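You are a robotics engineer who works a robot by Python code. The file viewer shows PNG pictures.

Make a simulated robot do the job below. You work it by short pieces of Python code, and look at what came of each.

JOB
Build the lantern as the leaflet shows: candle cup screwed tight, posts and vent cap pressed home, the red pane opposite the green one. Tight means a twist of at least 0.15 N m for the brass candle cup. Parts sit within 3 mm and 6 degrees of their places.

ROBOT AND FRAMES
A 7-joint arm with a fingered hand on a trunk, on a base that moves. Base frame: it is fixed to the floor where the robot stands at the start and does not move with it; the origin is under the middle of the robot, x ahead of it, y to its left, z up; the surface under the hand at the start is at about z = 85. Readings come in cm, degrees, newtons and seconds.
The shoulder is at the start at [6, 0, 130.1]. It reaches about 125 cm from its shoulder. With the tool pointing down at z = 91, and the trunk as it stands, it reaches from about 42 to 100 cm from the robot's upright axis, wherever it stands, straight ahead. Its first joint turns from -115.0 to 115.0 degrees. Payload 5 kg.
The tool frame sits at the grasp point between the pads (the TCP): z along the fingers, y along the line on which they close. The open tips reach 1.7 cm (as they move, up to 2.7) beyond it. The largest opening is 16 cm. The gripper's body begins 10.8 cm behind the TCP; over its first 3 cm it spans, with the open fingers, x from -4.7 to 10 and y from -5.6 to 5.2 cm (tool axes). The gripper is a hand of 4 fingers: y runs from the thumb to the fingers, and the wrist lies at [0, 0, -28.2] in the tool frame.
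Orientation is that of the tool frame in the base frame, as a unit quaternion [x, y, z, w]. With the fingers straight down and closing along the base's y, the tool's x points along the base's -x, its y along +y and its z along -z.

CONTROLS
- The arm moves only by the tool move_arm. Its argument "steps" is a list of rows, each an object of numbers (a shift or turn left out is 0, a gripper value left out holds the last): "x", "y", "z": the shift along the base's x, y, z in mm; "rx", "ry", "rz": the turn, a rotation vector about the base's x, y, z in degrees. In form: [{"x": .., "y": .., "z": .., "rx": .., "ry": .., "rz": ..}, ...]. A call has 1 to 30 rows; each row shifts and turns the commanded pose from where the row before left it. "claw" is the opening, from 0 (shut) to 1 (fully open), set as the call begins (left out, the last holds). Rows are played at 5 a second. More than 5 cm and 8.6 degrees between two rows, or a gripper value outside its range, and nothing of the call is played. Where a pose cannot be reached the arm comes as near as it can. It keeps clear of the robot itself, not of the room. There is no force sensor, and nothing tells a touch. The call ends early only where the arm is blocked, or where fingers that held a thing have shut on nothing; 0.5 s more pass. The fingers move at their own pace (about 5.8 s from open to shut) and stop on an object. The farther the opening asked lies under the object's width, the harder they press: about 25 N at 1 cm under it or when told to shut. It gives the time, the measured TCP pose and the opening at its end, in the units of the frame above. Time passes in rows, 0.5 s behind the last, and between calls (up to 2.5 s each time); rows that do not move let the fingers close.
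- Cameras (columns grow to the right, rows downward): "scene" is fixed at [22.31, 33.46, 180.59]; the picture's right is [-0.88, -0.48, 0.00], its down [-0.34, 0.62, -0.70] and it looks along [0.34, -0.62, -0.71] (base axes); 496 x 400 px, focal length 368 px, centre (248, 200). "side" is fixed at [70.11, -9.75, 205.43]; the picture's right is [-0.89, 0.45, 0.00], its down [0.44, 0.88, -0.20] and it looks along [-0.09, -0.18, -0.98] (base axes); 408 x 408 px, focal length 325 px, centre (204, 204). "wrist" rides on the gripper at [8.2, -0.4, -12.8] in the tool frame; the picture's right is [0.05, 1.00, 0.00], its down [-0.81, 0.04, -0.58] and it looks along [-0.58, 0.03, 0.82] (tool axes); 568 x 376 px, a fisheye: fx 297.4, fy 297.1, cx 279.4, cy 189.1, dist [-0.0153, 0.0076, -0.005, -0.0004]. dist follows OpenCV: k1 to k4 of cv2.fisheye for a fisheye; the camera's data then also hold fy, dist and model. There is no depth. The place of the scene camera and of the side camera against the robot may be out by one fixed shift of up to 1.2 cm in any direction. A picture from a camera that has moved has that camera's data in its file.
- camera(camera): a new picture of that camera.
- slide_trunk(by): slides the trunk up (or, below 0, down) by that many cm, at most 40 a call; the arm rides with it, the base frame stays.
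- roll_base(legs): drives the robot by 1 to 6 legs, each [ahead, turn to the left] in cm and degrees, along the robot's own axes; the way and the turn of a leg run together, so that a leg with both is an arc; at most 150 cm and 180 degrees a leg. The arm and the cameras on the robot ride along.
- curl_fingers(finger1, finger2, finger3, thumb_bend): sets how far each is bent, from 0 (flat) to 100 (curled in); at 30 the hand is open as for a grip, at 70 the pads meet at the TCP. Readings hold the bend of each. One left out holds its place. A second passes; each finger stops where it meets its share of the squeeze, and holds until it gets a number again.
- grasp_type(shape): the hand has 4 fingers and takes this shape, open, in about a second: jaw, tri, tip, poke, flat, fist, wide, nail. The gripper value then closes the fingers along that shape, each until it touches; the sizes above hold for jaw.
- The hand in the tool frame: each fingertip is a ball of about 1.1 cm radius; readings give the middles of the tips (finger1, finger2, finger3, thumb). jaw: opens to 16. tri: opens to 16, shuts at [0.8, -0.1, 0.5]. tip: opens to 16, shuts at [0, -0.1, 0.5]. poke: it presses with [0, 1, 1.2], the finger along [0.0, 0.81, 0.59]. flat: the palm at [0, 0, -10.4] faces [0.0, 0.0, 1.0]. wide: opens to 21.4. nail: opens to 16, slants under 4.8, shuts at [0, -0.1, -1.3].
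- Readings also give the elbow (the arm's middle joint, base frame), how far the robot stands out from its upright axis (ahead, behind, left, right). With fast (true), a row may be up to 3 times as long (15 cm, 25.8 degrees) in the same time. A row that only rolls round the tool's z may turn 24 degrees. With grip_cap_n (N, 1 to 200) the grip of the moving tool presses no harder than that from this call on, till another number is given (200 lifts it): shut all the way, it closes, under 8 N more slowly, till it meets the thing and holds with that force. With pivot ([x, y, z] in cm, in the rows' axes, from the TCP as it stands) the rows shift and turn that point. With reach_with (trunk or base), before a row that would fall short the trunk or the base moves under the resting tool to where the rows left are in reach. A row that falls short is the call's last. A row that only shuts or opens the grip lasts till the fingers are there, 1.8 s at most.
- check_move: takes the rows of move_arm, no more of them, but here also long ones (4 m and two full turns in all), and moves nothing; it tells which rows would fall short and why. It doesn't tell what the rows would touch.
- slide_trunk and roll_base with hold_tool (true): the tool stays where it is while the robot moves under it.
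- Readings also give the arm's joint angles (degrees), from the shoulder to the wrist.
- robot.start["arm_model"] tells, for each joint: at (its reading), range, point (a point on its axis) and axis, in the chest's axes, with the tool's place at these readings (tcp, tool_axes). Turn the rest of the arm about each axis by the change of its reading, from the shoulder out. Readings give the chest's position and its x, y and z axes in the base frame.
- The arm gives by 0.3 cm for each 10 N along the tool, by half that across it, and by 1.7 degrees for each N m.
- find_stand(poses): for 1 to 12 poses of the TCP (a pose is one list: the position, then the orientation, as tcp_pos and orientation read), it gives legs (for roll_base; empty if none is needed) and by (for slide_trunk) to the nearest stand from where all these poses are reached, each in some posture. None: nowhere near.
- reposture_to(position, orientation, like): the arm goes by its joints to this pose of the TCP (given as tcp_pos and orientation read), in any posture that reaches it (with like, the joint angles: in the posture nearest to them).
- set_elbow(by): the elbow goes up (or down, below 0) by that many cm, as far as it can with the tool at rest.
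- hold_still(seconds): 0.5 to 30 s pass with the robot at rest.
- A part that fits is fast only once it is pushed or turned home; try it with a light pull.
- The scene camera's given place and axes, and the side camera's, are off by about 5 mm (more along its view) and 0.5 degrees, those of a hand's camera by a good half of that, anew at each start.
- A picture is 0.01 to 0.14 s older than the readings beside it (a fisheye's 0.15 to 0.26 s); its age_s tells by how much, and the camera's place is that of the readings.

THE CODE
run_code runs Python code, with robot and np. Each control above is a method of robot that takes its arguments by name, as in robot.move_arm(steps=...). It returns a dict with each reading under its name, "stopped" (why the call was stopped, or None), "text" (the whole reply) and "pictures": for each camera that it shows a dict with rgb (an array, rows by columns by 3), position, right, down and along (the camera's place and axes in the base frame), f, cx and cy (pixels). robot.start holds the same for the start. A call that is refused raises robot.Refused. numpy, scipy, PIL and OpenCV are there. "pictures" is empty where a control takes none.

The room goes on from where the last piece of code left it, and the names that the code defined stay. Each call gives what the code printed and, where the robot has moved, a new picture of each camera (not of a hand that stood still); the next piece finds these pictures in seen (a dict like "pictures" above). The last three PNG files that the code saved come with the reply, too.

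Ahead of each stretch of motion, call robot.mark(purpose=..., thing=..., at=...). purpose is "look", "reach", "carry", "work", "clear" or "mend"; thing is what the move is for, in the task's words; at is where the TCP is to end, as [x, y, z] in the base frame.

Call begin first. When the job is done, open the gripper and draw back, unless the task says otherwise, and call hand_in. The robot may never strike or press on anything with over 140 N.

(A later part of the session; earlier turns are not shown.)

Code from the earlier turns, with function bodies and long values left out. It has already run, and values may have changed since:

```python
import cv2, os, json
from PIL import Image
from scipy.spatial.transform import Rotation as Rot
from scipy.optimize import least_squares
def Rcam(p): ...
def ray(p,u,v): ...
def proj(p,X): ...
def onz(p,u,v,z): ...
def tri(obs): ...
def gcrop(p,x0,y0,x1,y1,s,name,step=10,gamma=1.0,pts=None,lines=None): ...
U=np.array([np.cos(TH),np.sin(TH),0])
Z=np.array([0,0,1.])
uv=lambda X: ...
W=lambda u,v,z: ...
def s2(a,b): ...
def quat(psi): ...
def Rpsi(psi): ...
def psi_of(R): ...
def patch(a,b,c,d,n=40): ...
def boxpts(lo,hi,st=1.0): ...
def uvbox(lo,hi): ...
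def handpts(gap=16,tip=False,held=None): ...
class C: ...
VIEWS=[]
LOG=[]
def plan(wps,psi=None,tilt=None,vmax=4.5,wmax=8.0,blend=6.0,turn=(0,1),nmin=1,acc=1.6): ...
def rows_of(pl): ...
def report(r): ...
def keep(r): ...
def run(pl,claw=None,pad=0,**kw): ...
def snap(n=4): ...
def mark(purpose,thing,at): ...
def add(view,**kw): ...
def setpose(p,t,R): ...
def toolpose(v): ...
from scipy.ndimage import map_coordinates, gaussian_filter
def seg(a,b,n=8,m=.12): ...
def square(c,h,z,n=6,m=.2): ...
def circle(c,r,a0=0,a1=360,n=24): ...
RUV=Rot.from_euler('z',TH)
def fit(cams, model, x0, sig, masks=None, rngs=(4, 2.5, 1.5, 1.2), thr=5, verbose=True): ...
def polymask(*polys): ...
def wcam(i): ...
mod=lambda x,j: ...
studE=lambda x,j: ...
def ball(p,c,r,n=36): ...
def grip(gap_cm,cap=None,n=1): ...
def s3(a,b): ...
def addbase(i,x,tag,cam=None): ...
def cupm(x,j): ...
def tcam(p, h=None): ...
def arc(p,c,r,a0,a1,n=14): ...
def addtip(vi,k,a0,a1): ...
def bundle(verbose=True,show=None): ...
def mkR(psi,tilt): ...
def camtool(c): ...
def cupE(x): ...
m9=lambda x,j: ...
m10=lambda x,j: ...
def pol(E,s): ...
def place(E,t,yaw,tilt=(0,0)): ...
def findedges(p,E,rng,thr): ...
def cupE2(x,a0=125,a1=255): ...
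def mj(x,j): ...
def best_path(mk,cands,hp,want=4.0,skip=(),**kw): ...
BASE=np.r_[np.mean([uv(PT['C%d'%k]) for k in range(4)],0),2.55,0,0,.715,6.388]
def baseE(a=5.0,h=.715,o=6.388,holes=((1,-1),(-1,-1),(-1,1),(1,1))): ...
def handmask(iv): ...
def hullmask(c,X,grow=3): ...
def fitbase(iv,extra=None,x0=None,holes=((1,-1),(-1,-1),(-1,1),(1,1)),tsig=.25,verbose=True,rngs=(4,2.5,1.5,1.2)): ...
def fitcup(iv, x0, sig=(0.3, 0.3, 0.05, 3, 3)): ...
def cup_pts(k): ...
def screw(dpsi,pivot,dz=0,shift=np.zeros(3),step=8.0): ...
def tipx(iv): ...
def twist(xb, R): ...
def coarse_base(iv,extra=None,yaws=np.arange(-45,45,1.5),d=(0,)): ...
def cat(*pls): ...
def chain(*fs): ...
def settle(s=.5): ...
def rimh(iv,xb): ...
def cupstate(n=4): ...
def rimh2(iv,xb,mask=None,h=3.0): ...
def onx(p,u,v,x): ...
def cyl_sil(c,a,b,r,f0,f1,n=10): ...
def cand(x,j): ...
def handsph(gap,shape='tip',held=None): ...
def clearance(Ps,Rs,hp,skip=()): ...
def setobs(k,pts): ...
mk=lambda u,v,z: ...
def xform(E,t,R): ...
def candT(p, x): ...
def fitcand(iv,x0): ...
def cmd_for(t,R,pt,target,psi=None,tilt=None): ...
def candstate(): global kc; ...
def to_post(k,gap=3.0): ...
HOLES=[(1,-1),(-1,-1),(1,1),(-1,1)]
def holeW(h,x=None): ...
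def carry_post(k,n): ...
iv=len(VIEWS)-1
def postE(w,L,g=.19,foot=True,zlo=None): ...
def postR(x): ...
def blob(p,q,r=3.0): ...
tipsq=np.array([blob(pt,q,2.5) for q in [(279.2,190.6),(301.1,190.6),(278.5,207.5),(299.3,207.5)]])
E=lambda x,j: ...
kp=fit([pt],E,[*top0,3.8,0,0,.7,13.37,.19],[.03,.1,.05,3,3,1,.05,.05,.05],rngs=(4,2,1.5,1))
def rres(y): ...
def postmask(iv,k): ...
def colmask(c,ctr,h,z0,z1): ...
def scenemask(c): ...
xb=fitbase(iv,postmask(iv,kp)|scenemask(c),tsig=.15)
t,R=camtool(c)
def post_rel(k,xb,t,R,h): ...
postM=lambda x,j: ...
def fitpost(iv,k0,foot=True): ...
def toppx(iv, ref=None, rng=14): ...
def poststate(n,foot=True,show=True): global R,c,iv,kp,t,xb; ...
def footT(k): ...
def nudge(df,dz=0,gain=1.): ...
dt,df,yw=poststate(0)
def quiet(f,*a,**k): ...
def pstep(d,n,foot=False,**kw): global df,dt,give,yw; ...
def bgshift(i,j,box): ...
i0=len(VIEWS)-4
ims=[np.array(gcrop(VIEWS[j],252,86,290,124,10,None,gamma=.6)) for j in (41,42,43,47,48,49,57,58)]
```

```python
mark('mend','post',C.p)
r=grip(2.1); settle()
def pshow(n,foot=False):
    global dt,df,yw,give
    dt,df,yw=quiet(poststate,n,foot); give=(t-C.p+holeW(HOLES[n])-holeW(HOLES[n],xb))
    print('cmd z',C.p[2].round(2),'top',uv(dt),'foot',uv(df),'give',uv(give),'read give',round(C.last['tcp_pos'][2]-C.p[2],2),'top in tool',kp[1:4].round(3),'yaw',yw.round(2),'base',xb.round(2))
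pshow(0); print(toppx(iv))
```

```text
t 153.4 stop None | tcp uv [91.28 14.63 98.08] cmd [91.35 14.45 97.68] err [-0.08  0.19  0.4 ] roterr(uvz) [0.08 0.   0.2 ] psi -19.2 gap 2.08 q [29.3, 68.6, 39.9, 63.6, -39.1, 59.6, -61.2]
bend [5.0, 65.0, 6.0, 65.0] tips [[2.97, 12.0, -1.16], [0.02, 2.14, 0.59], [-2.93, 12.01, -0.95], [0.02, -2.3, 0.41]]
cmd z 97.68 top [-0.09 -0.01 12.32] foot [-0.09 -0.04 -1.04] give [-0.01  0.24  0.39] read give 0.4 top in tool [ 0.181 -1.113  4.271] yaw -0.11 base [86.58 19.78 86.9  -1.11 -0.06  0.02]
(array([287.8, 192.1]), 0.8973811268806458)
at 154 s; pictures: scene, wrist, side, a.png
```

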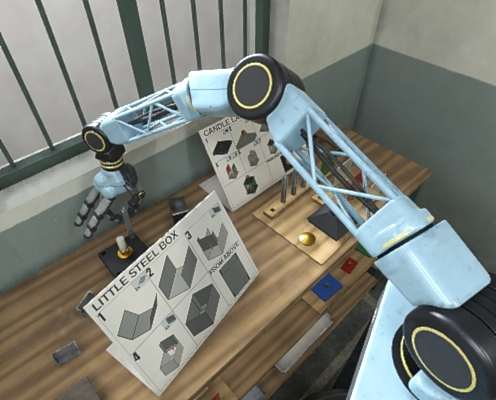

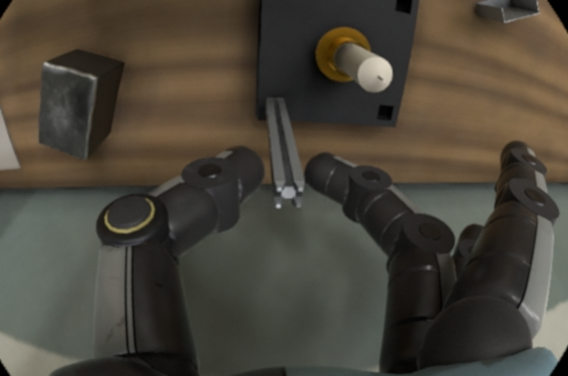

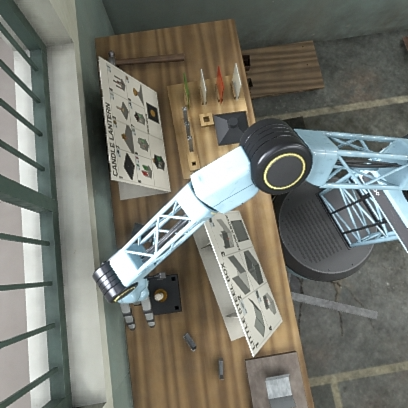

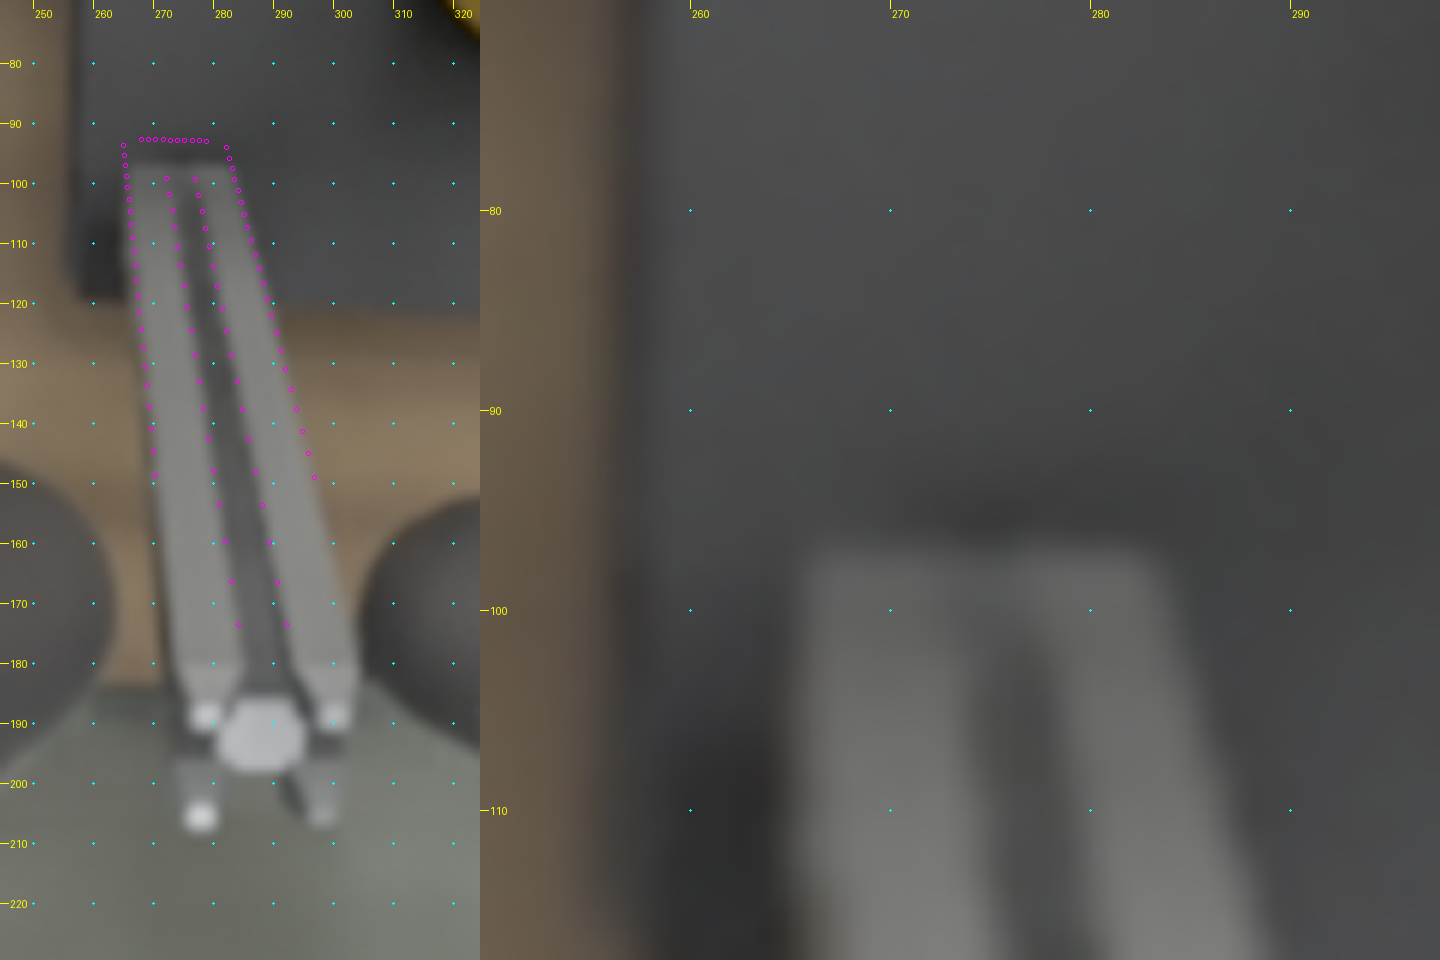

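```python
def rays_img(p,uu,vv):
    x=(uu-p['cx'])/p['f']; y=(vv-p['cy'])/p['fy']; td=np.hypot(x,y)+1e-12; k=p['dist']; th=td.copy()
    for i in range(15): th=td/(1+k[0]*th**2+k[1]*th**4+k[2]*th**6+k[3]*th**8)
    return np.stack([x/td*np.sin(th),y/td*np.sin(th),np.cos(th)],-1)@Rcam(p).T
def hp_img(p):
    g=np.log(p['rgbf']+8); return gaussian_filter(g,(.8,.8,0))-gaussian_filter(g,(4,4,0))
def relcam(i,j,ci=None):
    # camera j against camera i, by the bench's grain, the base and the wall
    ci=wcam(i) if ci is None else ci; cj=wcam(j); vv,uu=np.mgrid[4:372,30:540]; uu=uu.ravel(); vv=vv.ravel(); d=rays_img(ci,uu,vv); o=ci['position']
    Xb=o+d*((BASE[2]-o[2])/d[:,2])[:,None]; Xt=o+d*((85.1-o[2])/d[:,2])[:,None]; Xw=o+d*((100.55-o@U)/(d@U))[:,None]
    lb=(RUV*Rot.from_euler('z',BASE[3],degrees=True)).inv().apply(Xb-W(*BASE[:3])); inb=np.abs(lb[:,:2]).max(1)<6.75
    X=np.where(inb[:,None],Xb,np.where(((Xt@U>100.55)|(d[:,2]>0))[:,None],Xw,Xt))
    m=handmask(i)|handmask(j)|postmask(i,kp)|scenemask(ci)|polymask([(25,35),(140,35),(140,170),(25,170)],[(460,0),(568,0),(568,40),(460,40)]); m=cv2.dilate(m.astype(np.uint8),np.ones((9,9)))>0
    A,B=hp_img(ci),hp_img(cj); gm=np.hypot(*np.gradient(A.mean(-1))); ok=~m[vv,uu]&(np.hypot(uu-284,vv-188)<285); ok&=gm[vv,uu]>np.percentile(gm[vv,uu][ok],80)
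    X=X[ok]; a=A[vv[ok],uu[ok]]
    def cam(x): return setpose(cj,cj['position']+x[:3],Rot.from_rotvec(np.radians(x[3:]))*Rot.from_matrix(Rcam(cj)))
    def res(x):
        q=proj(cam(x),X); return np.concatenate([map_coordinates(B[...,k],[q[:,1],q[:,0]],order=1,mode='nearest')-a[:,k] for k in range(3)])
    def jac(x): return np.stack([(res(x+e*.02)-res(x-e*.02))/.04 for e in np.eye(6)],1)
    s=least_squares(res,np.zeros(6),jac=jac,loss='soft_l1',f_scale=.02,max_nfev=20); return cam(s.x)
def ribs(j):
    q,_=toppx(j); return np.array([blob(VIEWS[j],a-[288.6,193.9]+q,2.5) for a in tipsq]),q
c57=wcam(57); o,d=ray(c57,*toppx(57)[0]); X57=onz(c57,*toppx(57)[0],BASE[2]+12.12)
for j in (41,42,43,44,47,48,49,50,54,57,58,59):
    cj=relcam(57,j); tj,Rj=camtool(cj); rb,q=ribs(j); o,d=ray(cj,*q); s_=((X57-o)@U)/(d@U)
    print(j,'tool-cmd',uv(tj-VIEWS[j]['cp']),'tool',uv(tj),'rot',uv(np.degrees((Rj*VIEWS[j]['cR'].inv()).as_rotvec())),'top if upright, against 57',uv(o+d*s_-X57),'rib spans',np.linalg.norm(rb[1]-rb[0]).round(2),np.linalg.norm(rb[3]-rb[2]).round(2))
```

```text
41 tool-cmd [0.08 0.09 1.61] tool [91.46 14.59 97.67] rot [-0.08 -0.25 -0.41] top if upright, against 57 [0.   0.05 0.17] rib spans 21.65 21.23
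42 tool-cmd [0.07 0.05 0.24] tool [91.45 14.55 97.77] rot [ 0.18  0.28 -0.14] top if upright, against 57 [-0.   -0.05  0.12] rib spans 21.5 20.76
43 tool-cmd [ 0.18 -0.01  0.14] tool [91.56 14.49 97.91] rot [0.77 0.54 0.15] top if upright, against 57 [-0.   -0.14  0.41] rib spans 21.71 20.87
44 tool-cmd [0.06 0.08 0.34] tool [91.44 14.57 99.82] rot [ 0.27  0.04 -0.13] top if upright, against 57 [ 0.   -0.02  2.13] rib spans 21.68 20.86
47 tool-cmd [0.19 0.02 0.31] tool [91.55 14.46 98.09] rot [0.75 0.48 0.33] top if upright, against 57 [ 0.   -0.09  0.54] rib spans 21.56 20.73
48 tool-cmd [0.14 0.06 0.28] tool [91.49 14.51 97.85] rot [0.42 0.47 0.32] top if upright, against 57 [ 0.   -0.03  0.22] rib spans 21.49 20.87
49 tool-cmd [0.07 0.06 0.44] tool [91.42 14.51 97.81] rot [0.22 0.29 0.25] top if upright, against 57 [-0.   -0.01  0.08] rib spans 21.58 20.91
50 tool-cmd [0.02 0.08 0.58] tool [91.37 14.53 97.75] rot [ 0.07 -0.06  0.07] top if upright, against 57 [ 0.    0.02 -0.01] rib spans 21.73 20.94
54 tool-cmd [0.08 0.08 0.45] tool [91.43 14.53 97.74] rot [0.05 0.04 0.09] top if upright, against 57 [-0.    0.01  0.04] rib spans 21.46 20.88
57 tool-cmd [0.06 0.08 0.24] tool [91.41 14.53 97.78] rot [0.11 0.09 0.14] top if upright, against 57 [-0.  0. -0.] rib spans 21.76 20.83
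58 tool-cmd [0.1  0.03 0.32] tool [91.46 14.47 97.99] rot [0.58 0.59 0.34] top if upright, against 57 [-0.   -0.07  0.3 ] rib spans 21.62 21.02
59 tool-cmd [0.01 0.09 0.45] tool [91.36 14.53 98.12] rot [0.21 0.25 0.24] top if upright, against 57 [-0.   -0.05  0.17] rib spans 21.21 20.42
at 154 s; pictures: none, as the robot has not moved
```

```python
mark('mend','post',C.p+Z*1.8)
r=grip(0)
quiet(run,plan([C.p+W(.05,0,1.8)],vmax=.7,acc=.8)); settle()
pshow(0,foot=True); rb,q=ribs(iv); print(q,np.linalg.norm(rb[1]-rb[0]).round(2),np.linalg.norm(rb[3]-rb[2]).round(2),kp)
```

```text
t 155.5 stop None | tcp uv [91.29 14.64 98.05] cmd [91.35 14.45 97.68] err [-0.07  0.19  0.37] roterr(uvz) [0.08 0.   0.2 ] psi -19.2 gap 1.22 q [29.3, 68.6, 39.9, 63.6, -39.1, 59.6, -61.2]
bend [12.0, 68.0, 12.0, 68.0] tips [[3.01, 11.24, -0.6], [0.02, 1.43, 0.45], [-2.94, 11.33, -0.53], [-0.03, -1.58, 0.27]]
cmd z 99.48 top [-0.03  0.05 14.18] foot [ 0.04 -0.    0.82] give [0.01 0.29 0.42] read give 0.32 top in tool [ 0.199 -1.143  4.405] yaw -0.05 base [86.57 19.79 86.87 -1.21 -0.07 -0.  ]
[288.4 192.5] 21.46 20.52 [-0.12435166  0.1990172  -1.14275488  4.40539195 -0.31591139 -0.19685037  0.72759308 13.35983094  0.19358886]
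at 157 s; pictures: scene, wrist, side, a.png
```

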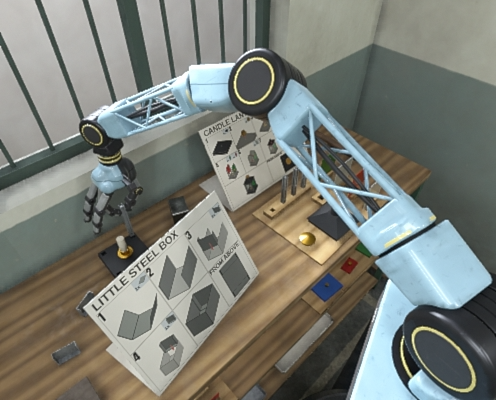

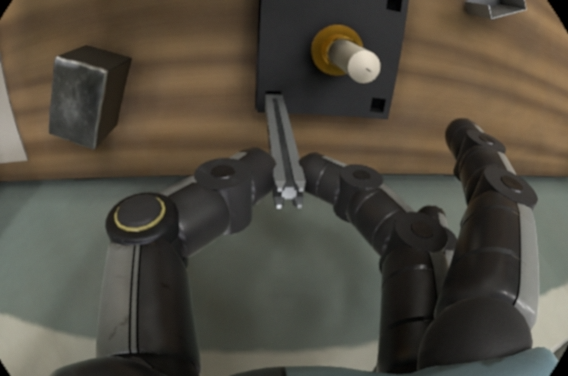

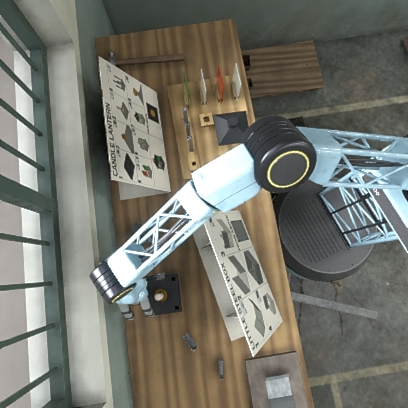

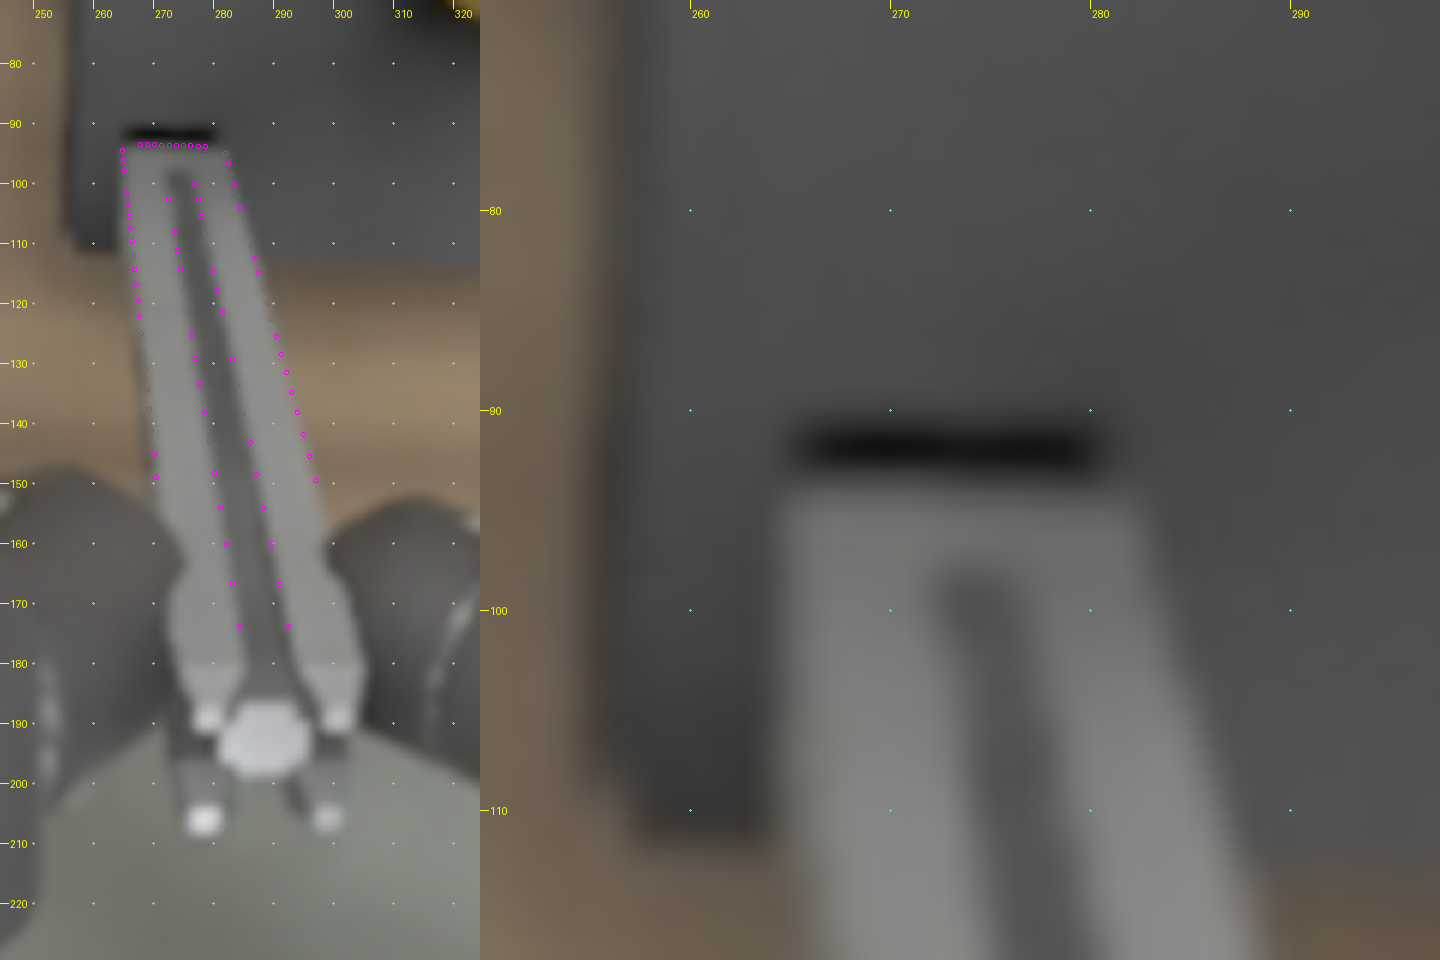

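```python
kp[0]=-.22; kp[2]=-1.01; kp[4]=0.0
mark('work','post',C.p-Z*2)
pstep(W(-.04,0,-1.2),0)
if give[2]<.5 and df[2]<-.35:
    pstep(-Z*(dt[2]-12.06+1.3),0,vmax=.35)
    pstep(Z*(give[2]+.17-.22),0)
```

```text
cmd z 98.28 top [ 0.13 -0.02 13.15] foot [ 0.14 -0.14 -0.2 ] give [0.11 0.16 0.61] read give 0.57 top in tool [ 0.255 -1.12   4.741] yaw -0.15 base [86.62 19.77 86.89 -1.03 -0.16  0.15]
at 159 s; pictures: scene, wrist, side, a.png
```

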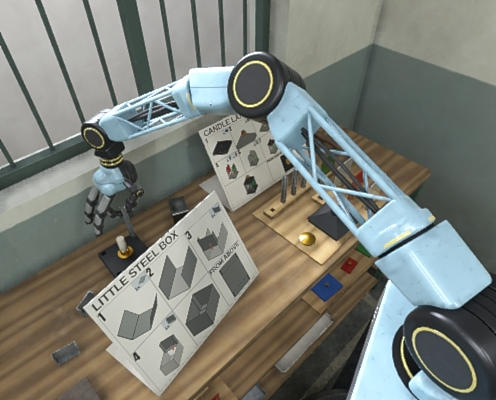

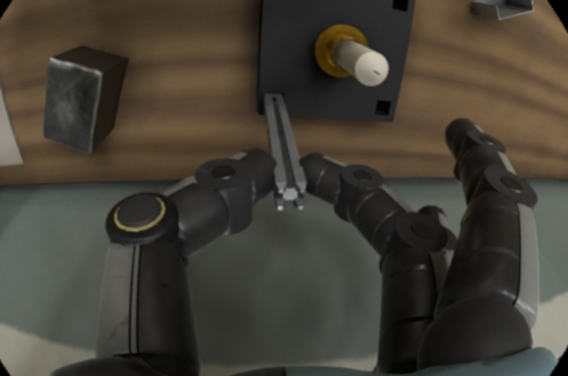

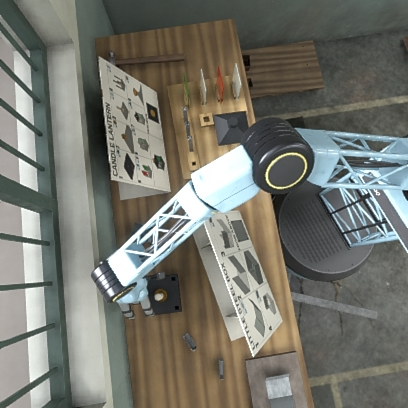

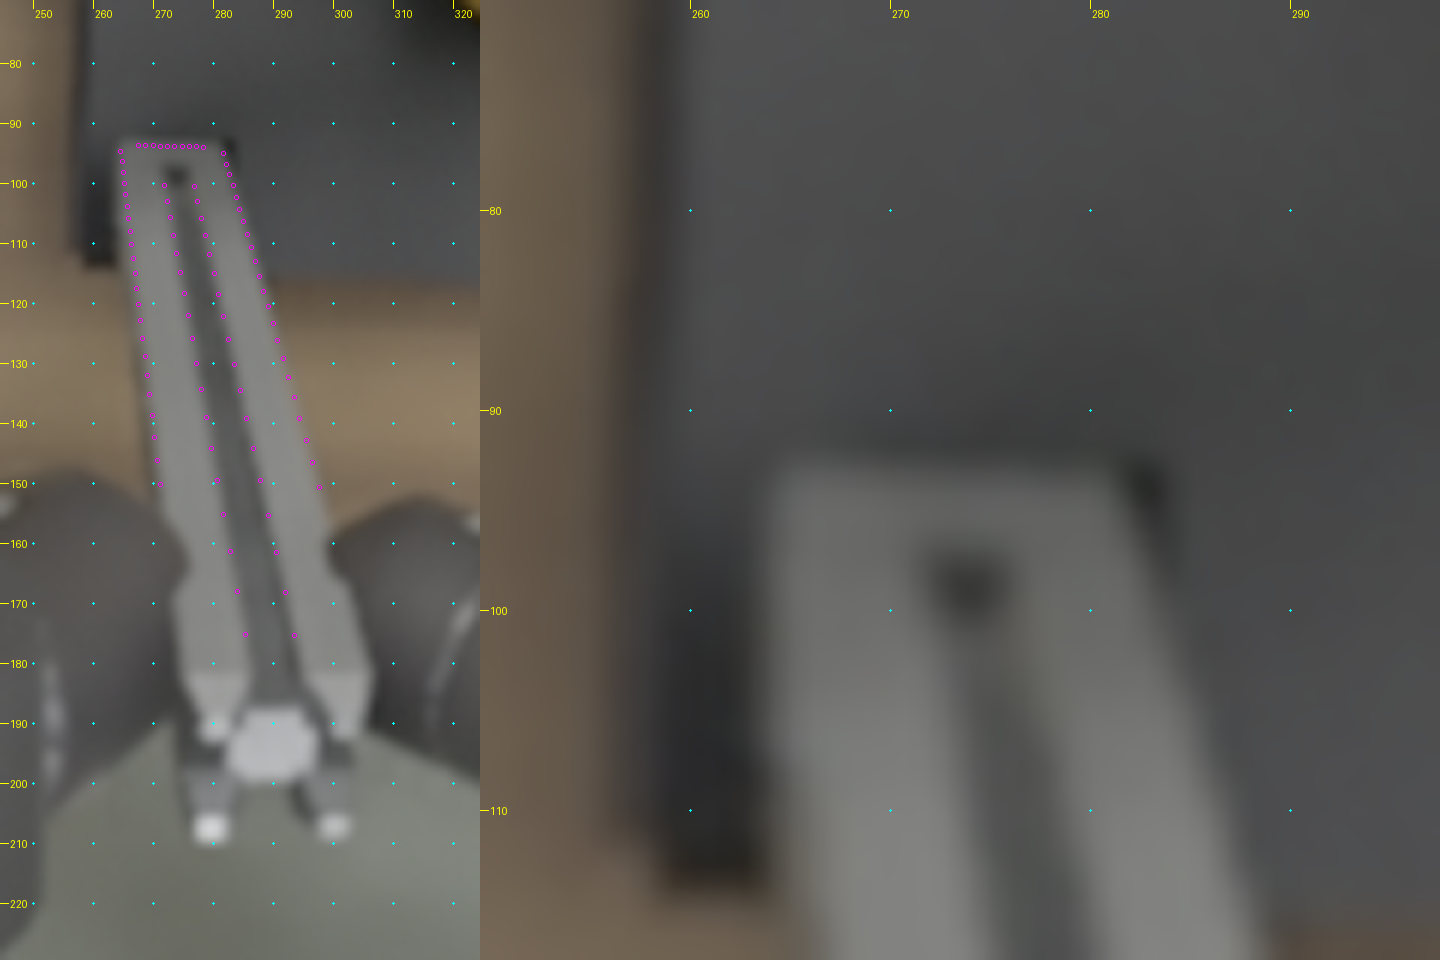

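```python
def fitpost(iv,k0,foot=True):
    pt=tcam(VIEWS[iv]); k0=np.array(k0,float); k0[6:9]=[.727,13.22,.196]
    if foot: return fit([pt],postM,k0,[.005,.15,.005,3,3,.1,.003,.005,.01],rngs=(4,2,1.5,1),verbose=False)
    f=lambda x,j:xform(postE(x[6],x[7],x[8],False,-11.5),x[:3],postR(x))
    return fit([pt],f,k0,[.005,.15,.005,3,.01,.1,.003,.005,.01],rngs=(3,2,1.5,1),verbose=False)
mark('mend','post',C.p+Z*.5)
pstep(W(0,.1,.5),0,foot=True)
```

```text
cmd z 98.78 top [ 0.1   0.1  13.23] foot [ 0.11 -0.12  0.01] give [0.07 0.17 0.28] read give 0.24 top in tool [ 0.252 -1.025  5.107] yaw -0.14 base [86.58 19.82 86.86 -1.05 -0.16  0.14]
at 161 s; pictures: scene, wrist, side, a.png
```

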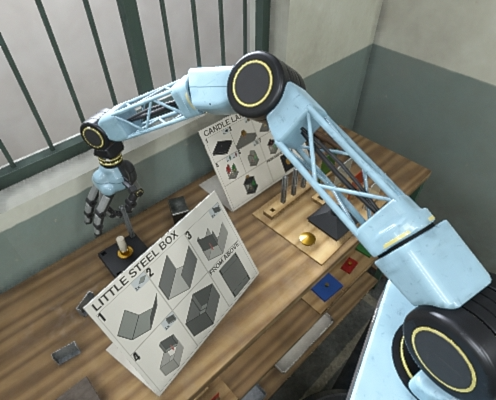

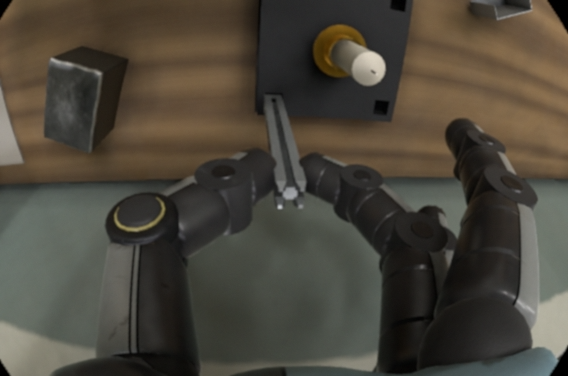

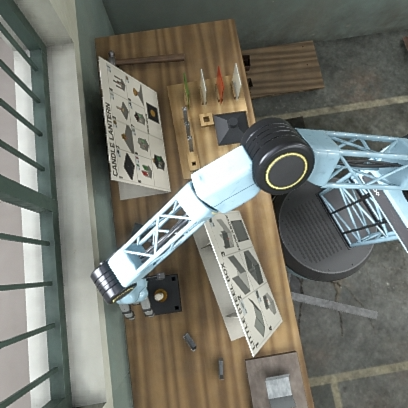

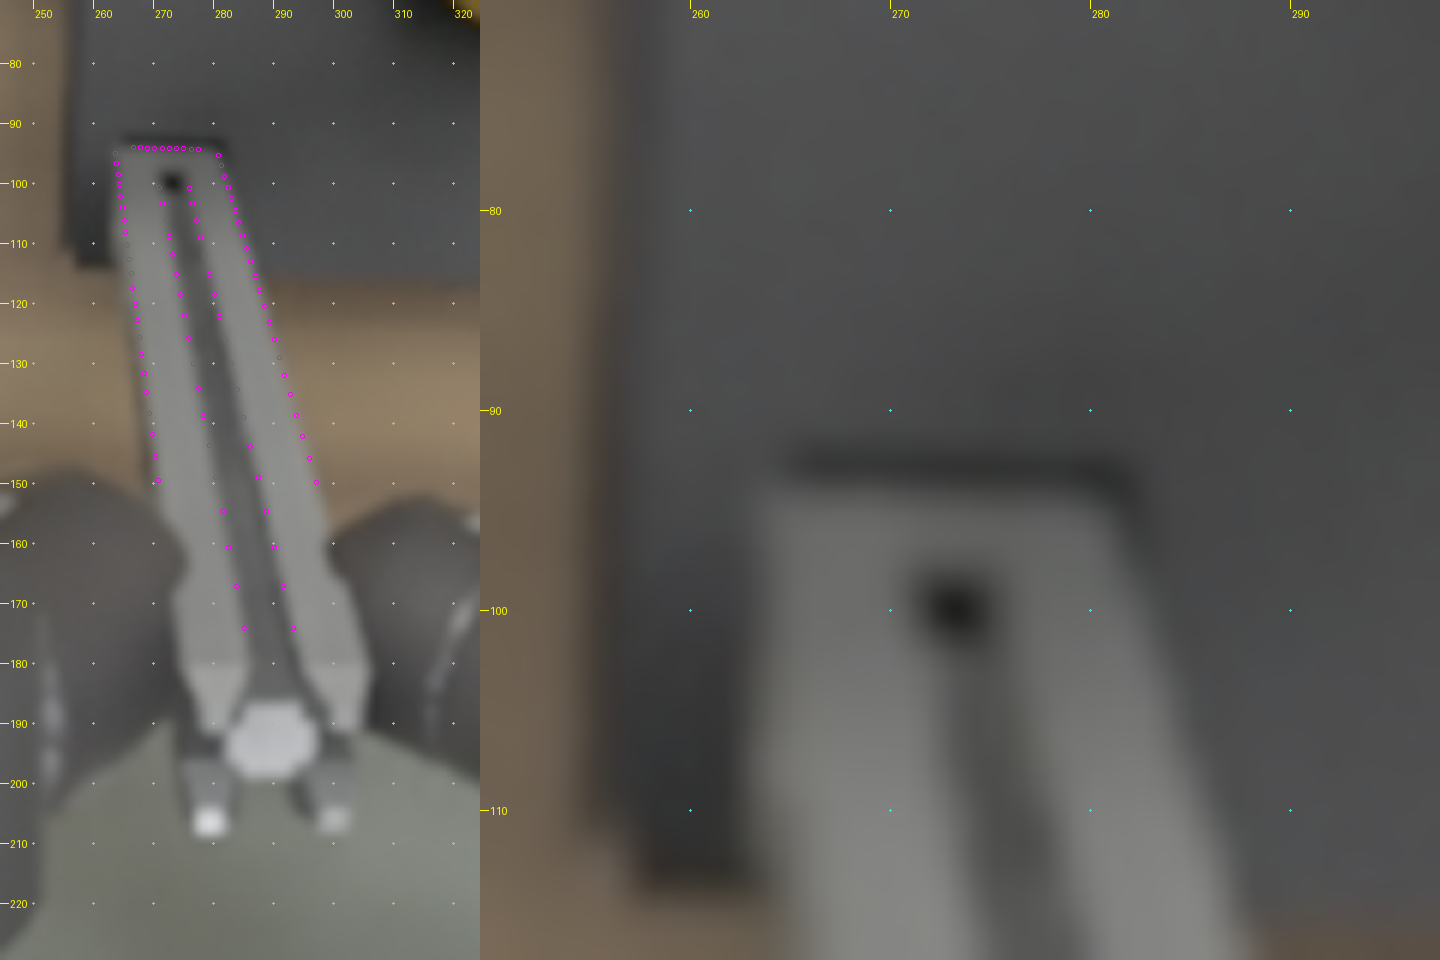

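```python
def aim(n,tol=.055,h=.17,tries=5):
    for i in range(tries):
        e=uv(df)
        if np.abs(e[:2]).max()<=tol and .04<e[2]<.45: return True
        d=-.8*df*np.array([1,1,0]); d[2]=h-df[2] if abs(h-df[2])>.07 else 0
        pstep(d,n,foot=True)
    e=uv(df); return np.abs(e[:2]).max()<=tol and .04<e[2]<.45
def enter(n):
    pstep(-.5*df*np.array([1,1,0])-Z*(df[2]+.4),n,vmax=.3)
    return df[2]<-.22
def press(n,over=1.25):
    mark('work','post',C.p-Z*(dt[2]-12.06))
    g0=give[2]; z_home=C.p[2]-(dt[2]-12.06)
    pstep(-dt*np.array([.8,.8,0])-Z*(dt[2]-12.06+over),n,vmax=.35)
    return g0,z_home
pstep(W(-.06,.03,.2),0,foot=True)
if aim(0) and enter(0):
    g0,zh=press(0); print(g0,zh)
```

```text
cmd z 98.98 top [-0.01  0.14 13.48] foot [ 0.02 -0.07  0.26] give [0.03 0.19 0.34] read give 0.3 top in tool [ 0.25  -1.025  5.076] yaw -0.11 base [86.63 19.84 86.89 -1.1  -0.12  0.07]
cmd z 98.88 top [ 0.02  0.17 13.35] foot [ 0.02 -0.05  0.13] give [0.07 0.15 0.3 ] read give 0.36 top in tool [ 0.252 -1.025  5.096] yaw -0.1 base [86.52 19.77 86.96 -1.09 -0.18  0.16]
cmd z 98.35 top [-0.01  0.22 12.79] foot [-0.01  0.   -0.43] give [0.05 0.18 0.28] read give 0.34 top in tool [ 0.248 -1.009  5.103] yaw -0.02 base [86.61 19.78 86.97 -1.18 -0.12  0.08]
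cmd z 96.37 top [ 0.13  0.02 11.96] foot [ 0.21  0.05 -1.26] give [0.19 0.2  1.26] read give 1.26 top in tool [ 0.228 -1.189  4.164] yaw 0.04 base [86.55 19.79 86.89 -1.25 -0.09  0.03]
0.28457251525276206 97.62117715417193
at 166 s; pictures: scene, wrist, side, a.png
```

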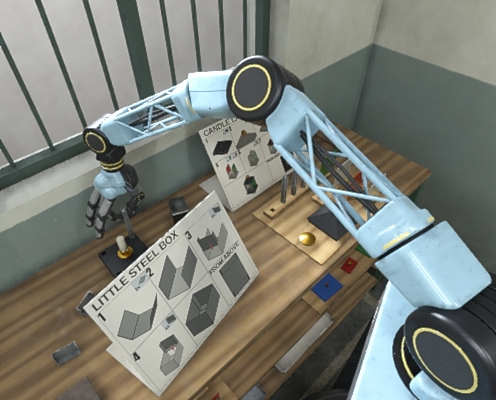

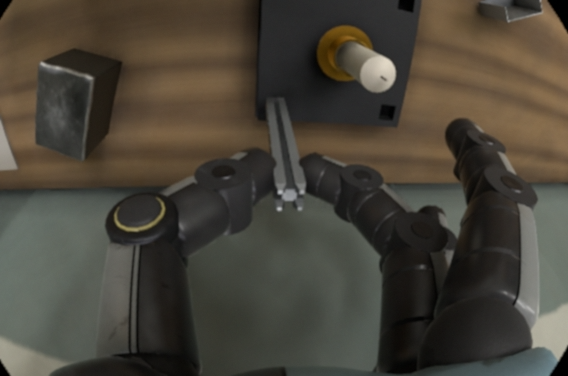

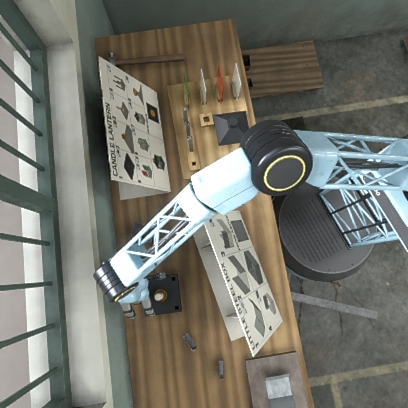

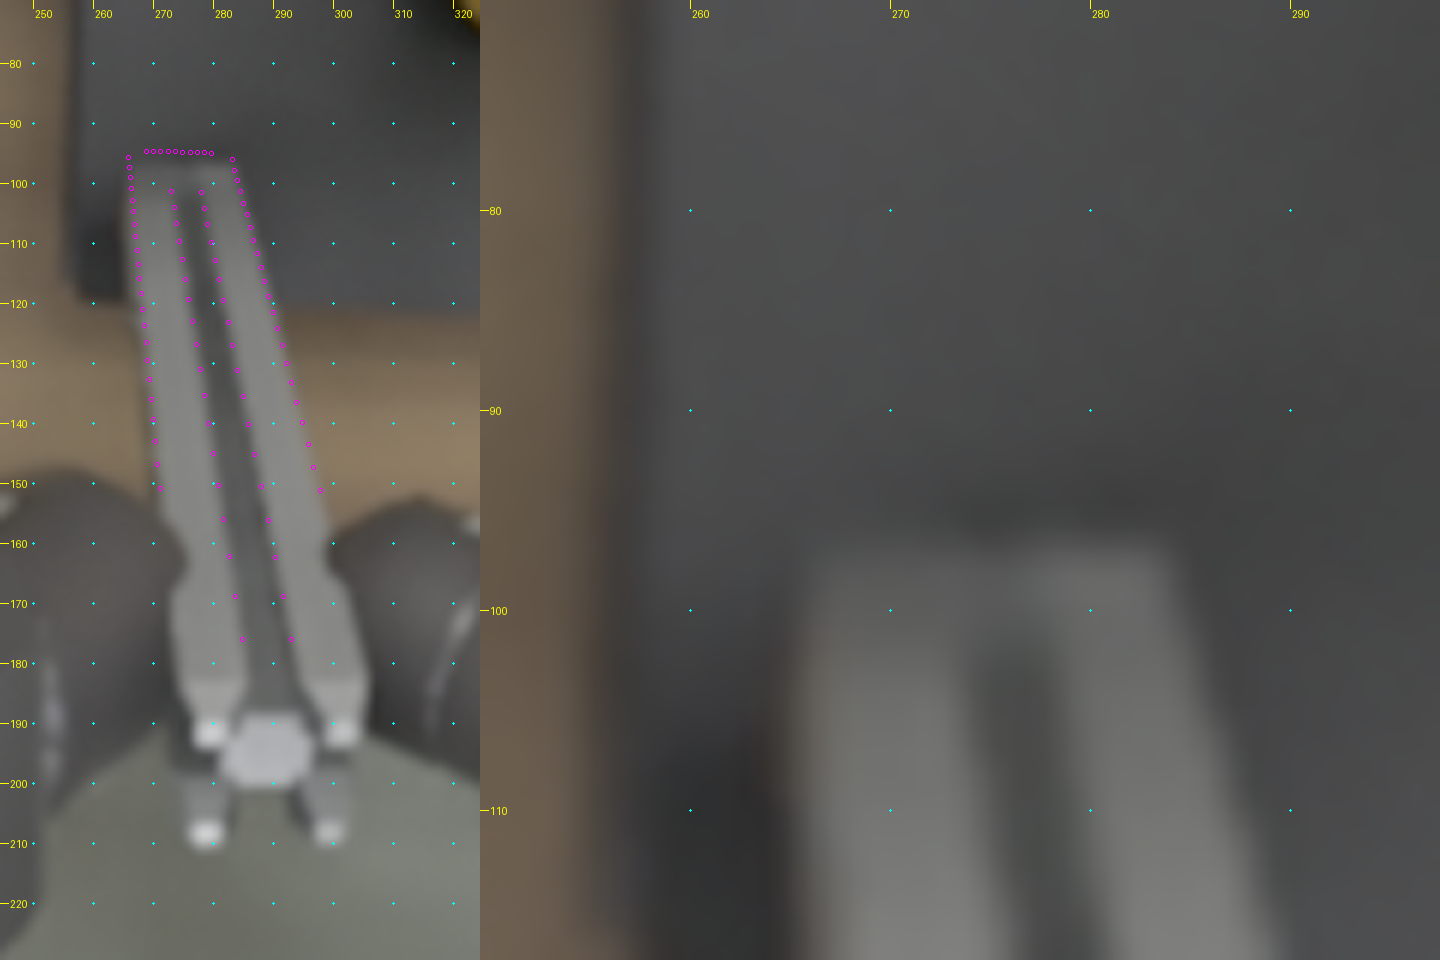

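```python
pstep(Z*(give[2]+.15-.22),0)
r=grip(2.4,cap=2); settle(); pshow(0)
r=robot.curl_fingers(finger2=68.5); keep(r); print(r['bend'],r['fingertips']); settle(); print(C.last['fingertips']); pshow(0)
```

```text
cmd z 97.56 top [ 0.09  0.04 11.99] foot [ 0.1   0.01 -1.23] give [0.15 0.26 0.26] read give 0.24 top in tool [ 0.172 -1.034  4.199] yaw 0.01 base [86.62 19.84 86.91 -1.2  -0.09  0.04]
t 169.0 stop None | tcp uv [91.36 14.74 97.98] cmd [91.29 14.48 97.56] err [0.07 0.26 0.42] roterr(uvz) [0.08 0.01 0.09] psi -19.2 gap 2.44 q [28.8, 68.5, 39.1, 63.4, -38.2, 59.3, -61.6]
bend [8.0, 65.0, 7.0, 64.0] tips [[2.97, 11.77, -0.88], [0.02, 2.23, 0.63], [-2.92, 11.78, -0.96], [0.01, -2.39, 0.39]]
cmd z 97.56 top [ 0.08  0.02 12.  ] foot [ 0.09  0.   -1.22] give [0.14 0.29 0.37] read give 0.41 top in tool [ 0.104 -0.943  4.222] yaw 0.01 base [86.64 19.82 86.91 -1.17 -0.08  0.06]
[1.0, 65.0, 1.0, 64.0] [[3.04, 12.39, -1.45], [-0.02, 2.05, 0.55], [-2.96, 12.58, -1.63], [0.01, -2.39, 0.39]]
[[3.04, 12.39, -1.45], [-0.03, 1.9, 0.63], [-2.96, 12.58, -1.63], [0.01, -2.39, 0.39]]
cmd z 97.56 top [ 0.09  0.02 11.99] foot [ 0.1   0.01 -1.23] give [0.15 0.3  0.36] read give 0.41 top in tool [ 0.105 -0.945  4.212] yaw 0.07 base [86.63 19.81 86.91 -1.21 -0.05 -0.  ]
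at 171 s; pictures: scene, wrist, side, a.png
```

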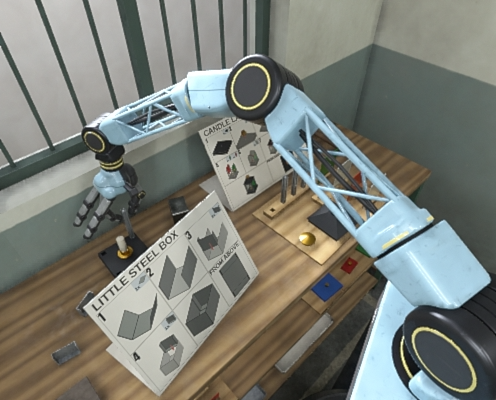

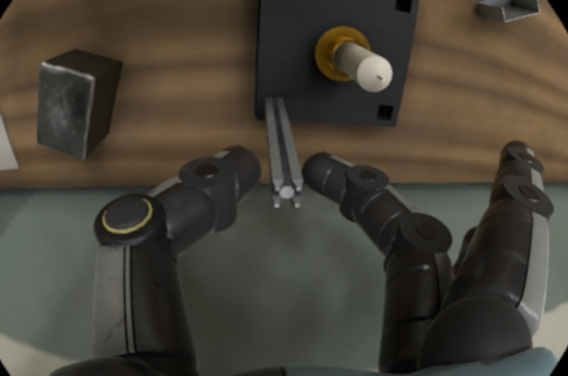

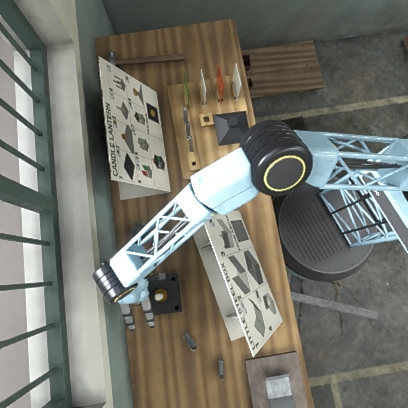

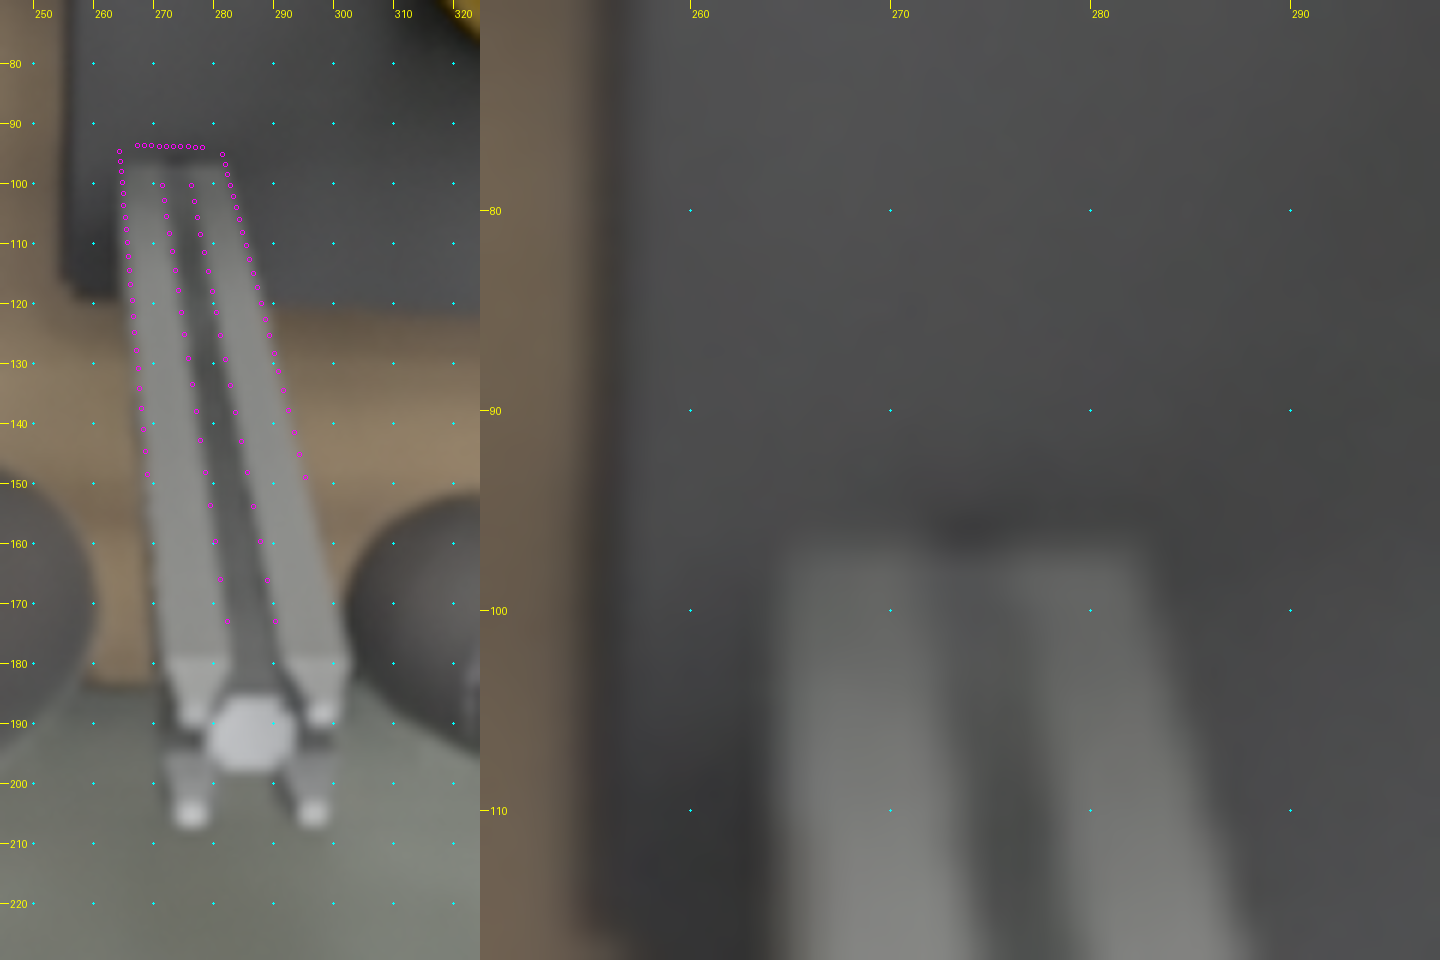

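```python
settle(1.2); print(C.last['bend'],C.last['fingertips']); pshow(0)
```

```text
[1.0, 67.0, 1.0, 64.0] [[3.04, 12.39, -1.45], [-0.08, 1.72, 0.62], [-2.96, 12.58, -1.63], [0.01, -2.39, 0.39]]
cmd z 97.56 top [ 0.09  0.02 11.99] foot [ 0.1   0.02 -1.23] give [0.15 0.31 0.36] read give 0.41 top in tool [ 0.092 -0.947  4.152] yaw 0.1 base [86.63 19.82 86.92 -1.23 -0.03 -0.02]
at 172 s; pictures: scene, wrist, side, a.png
```

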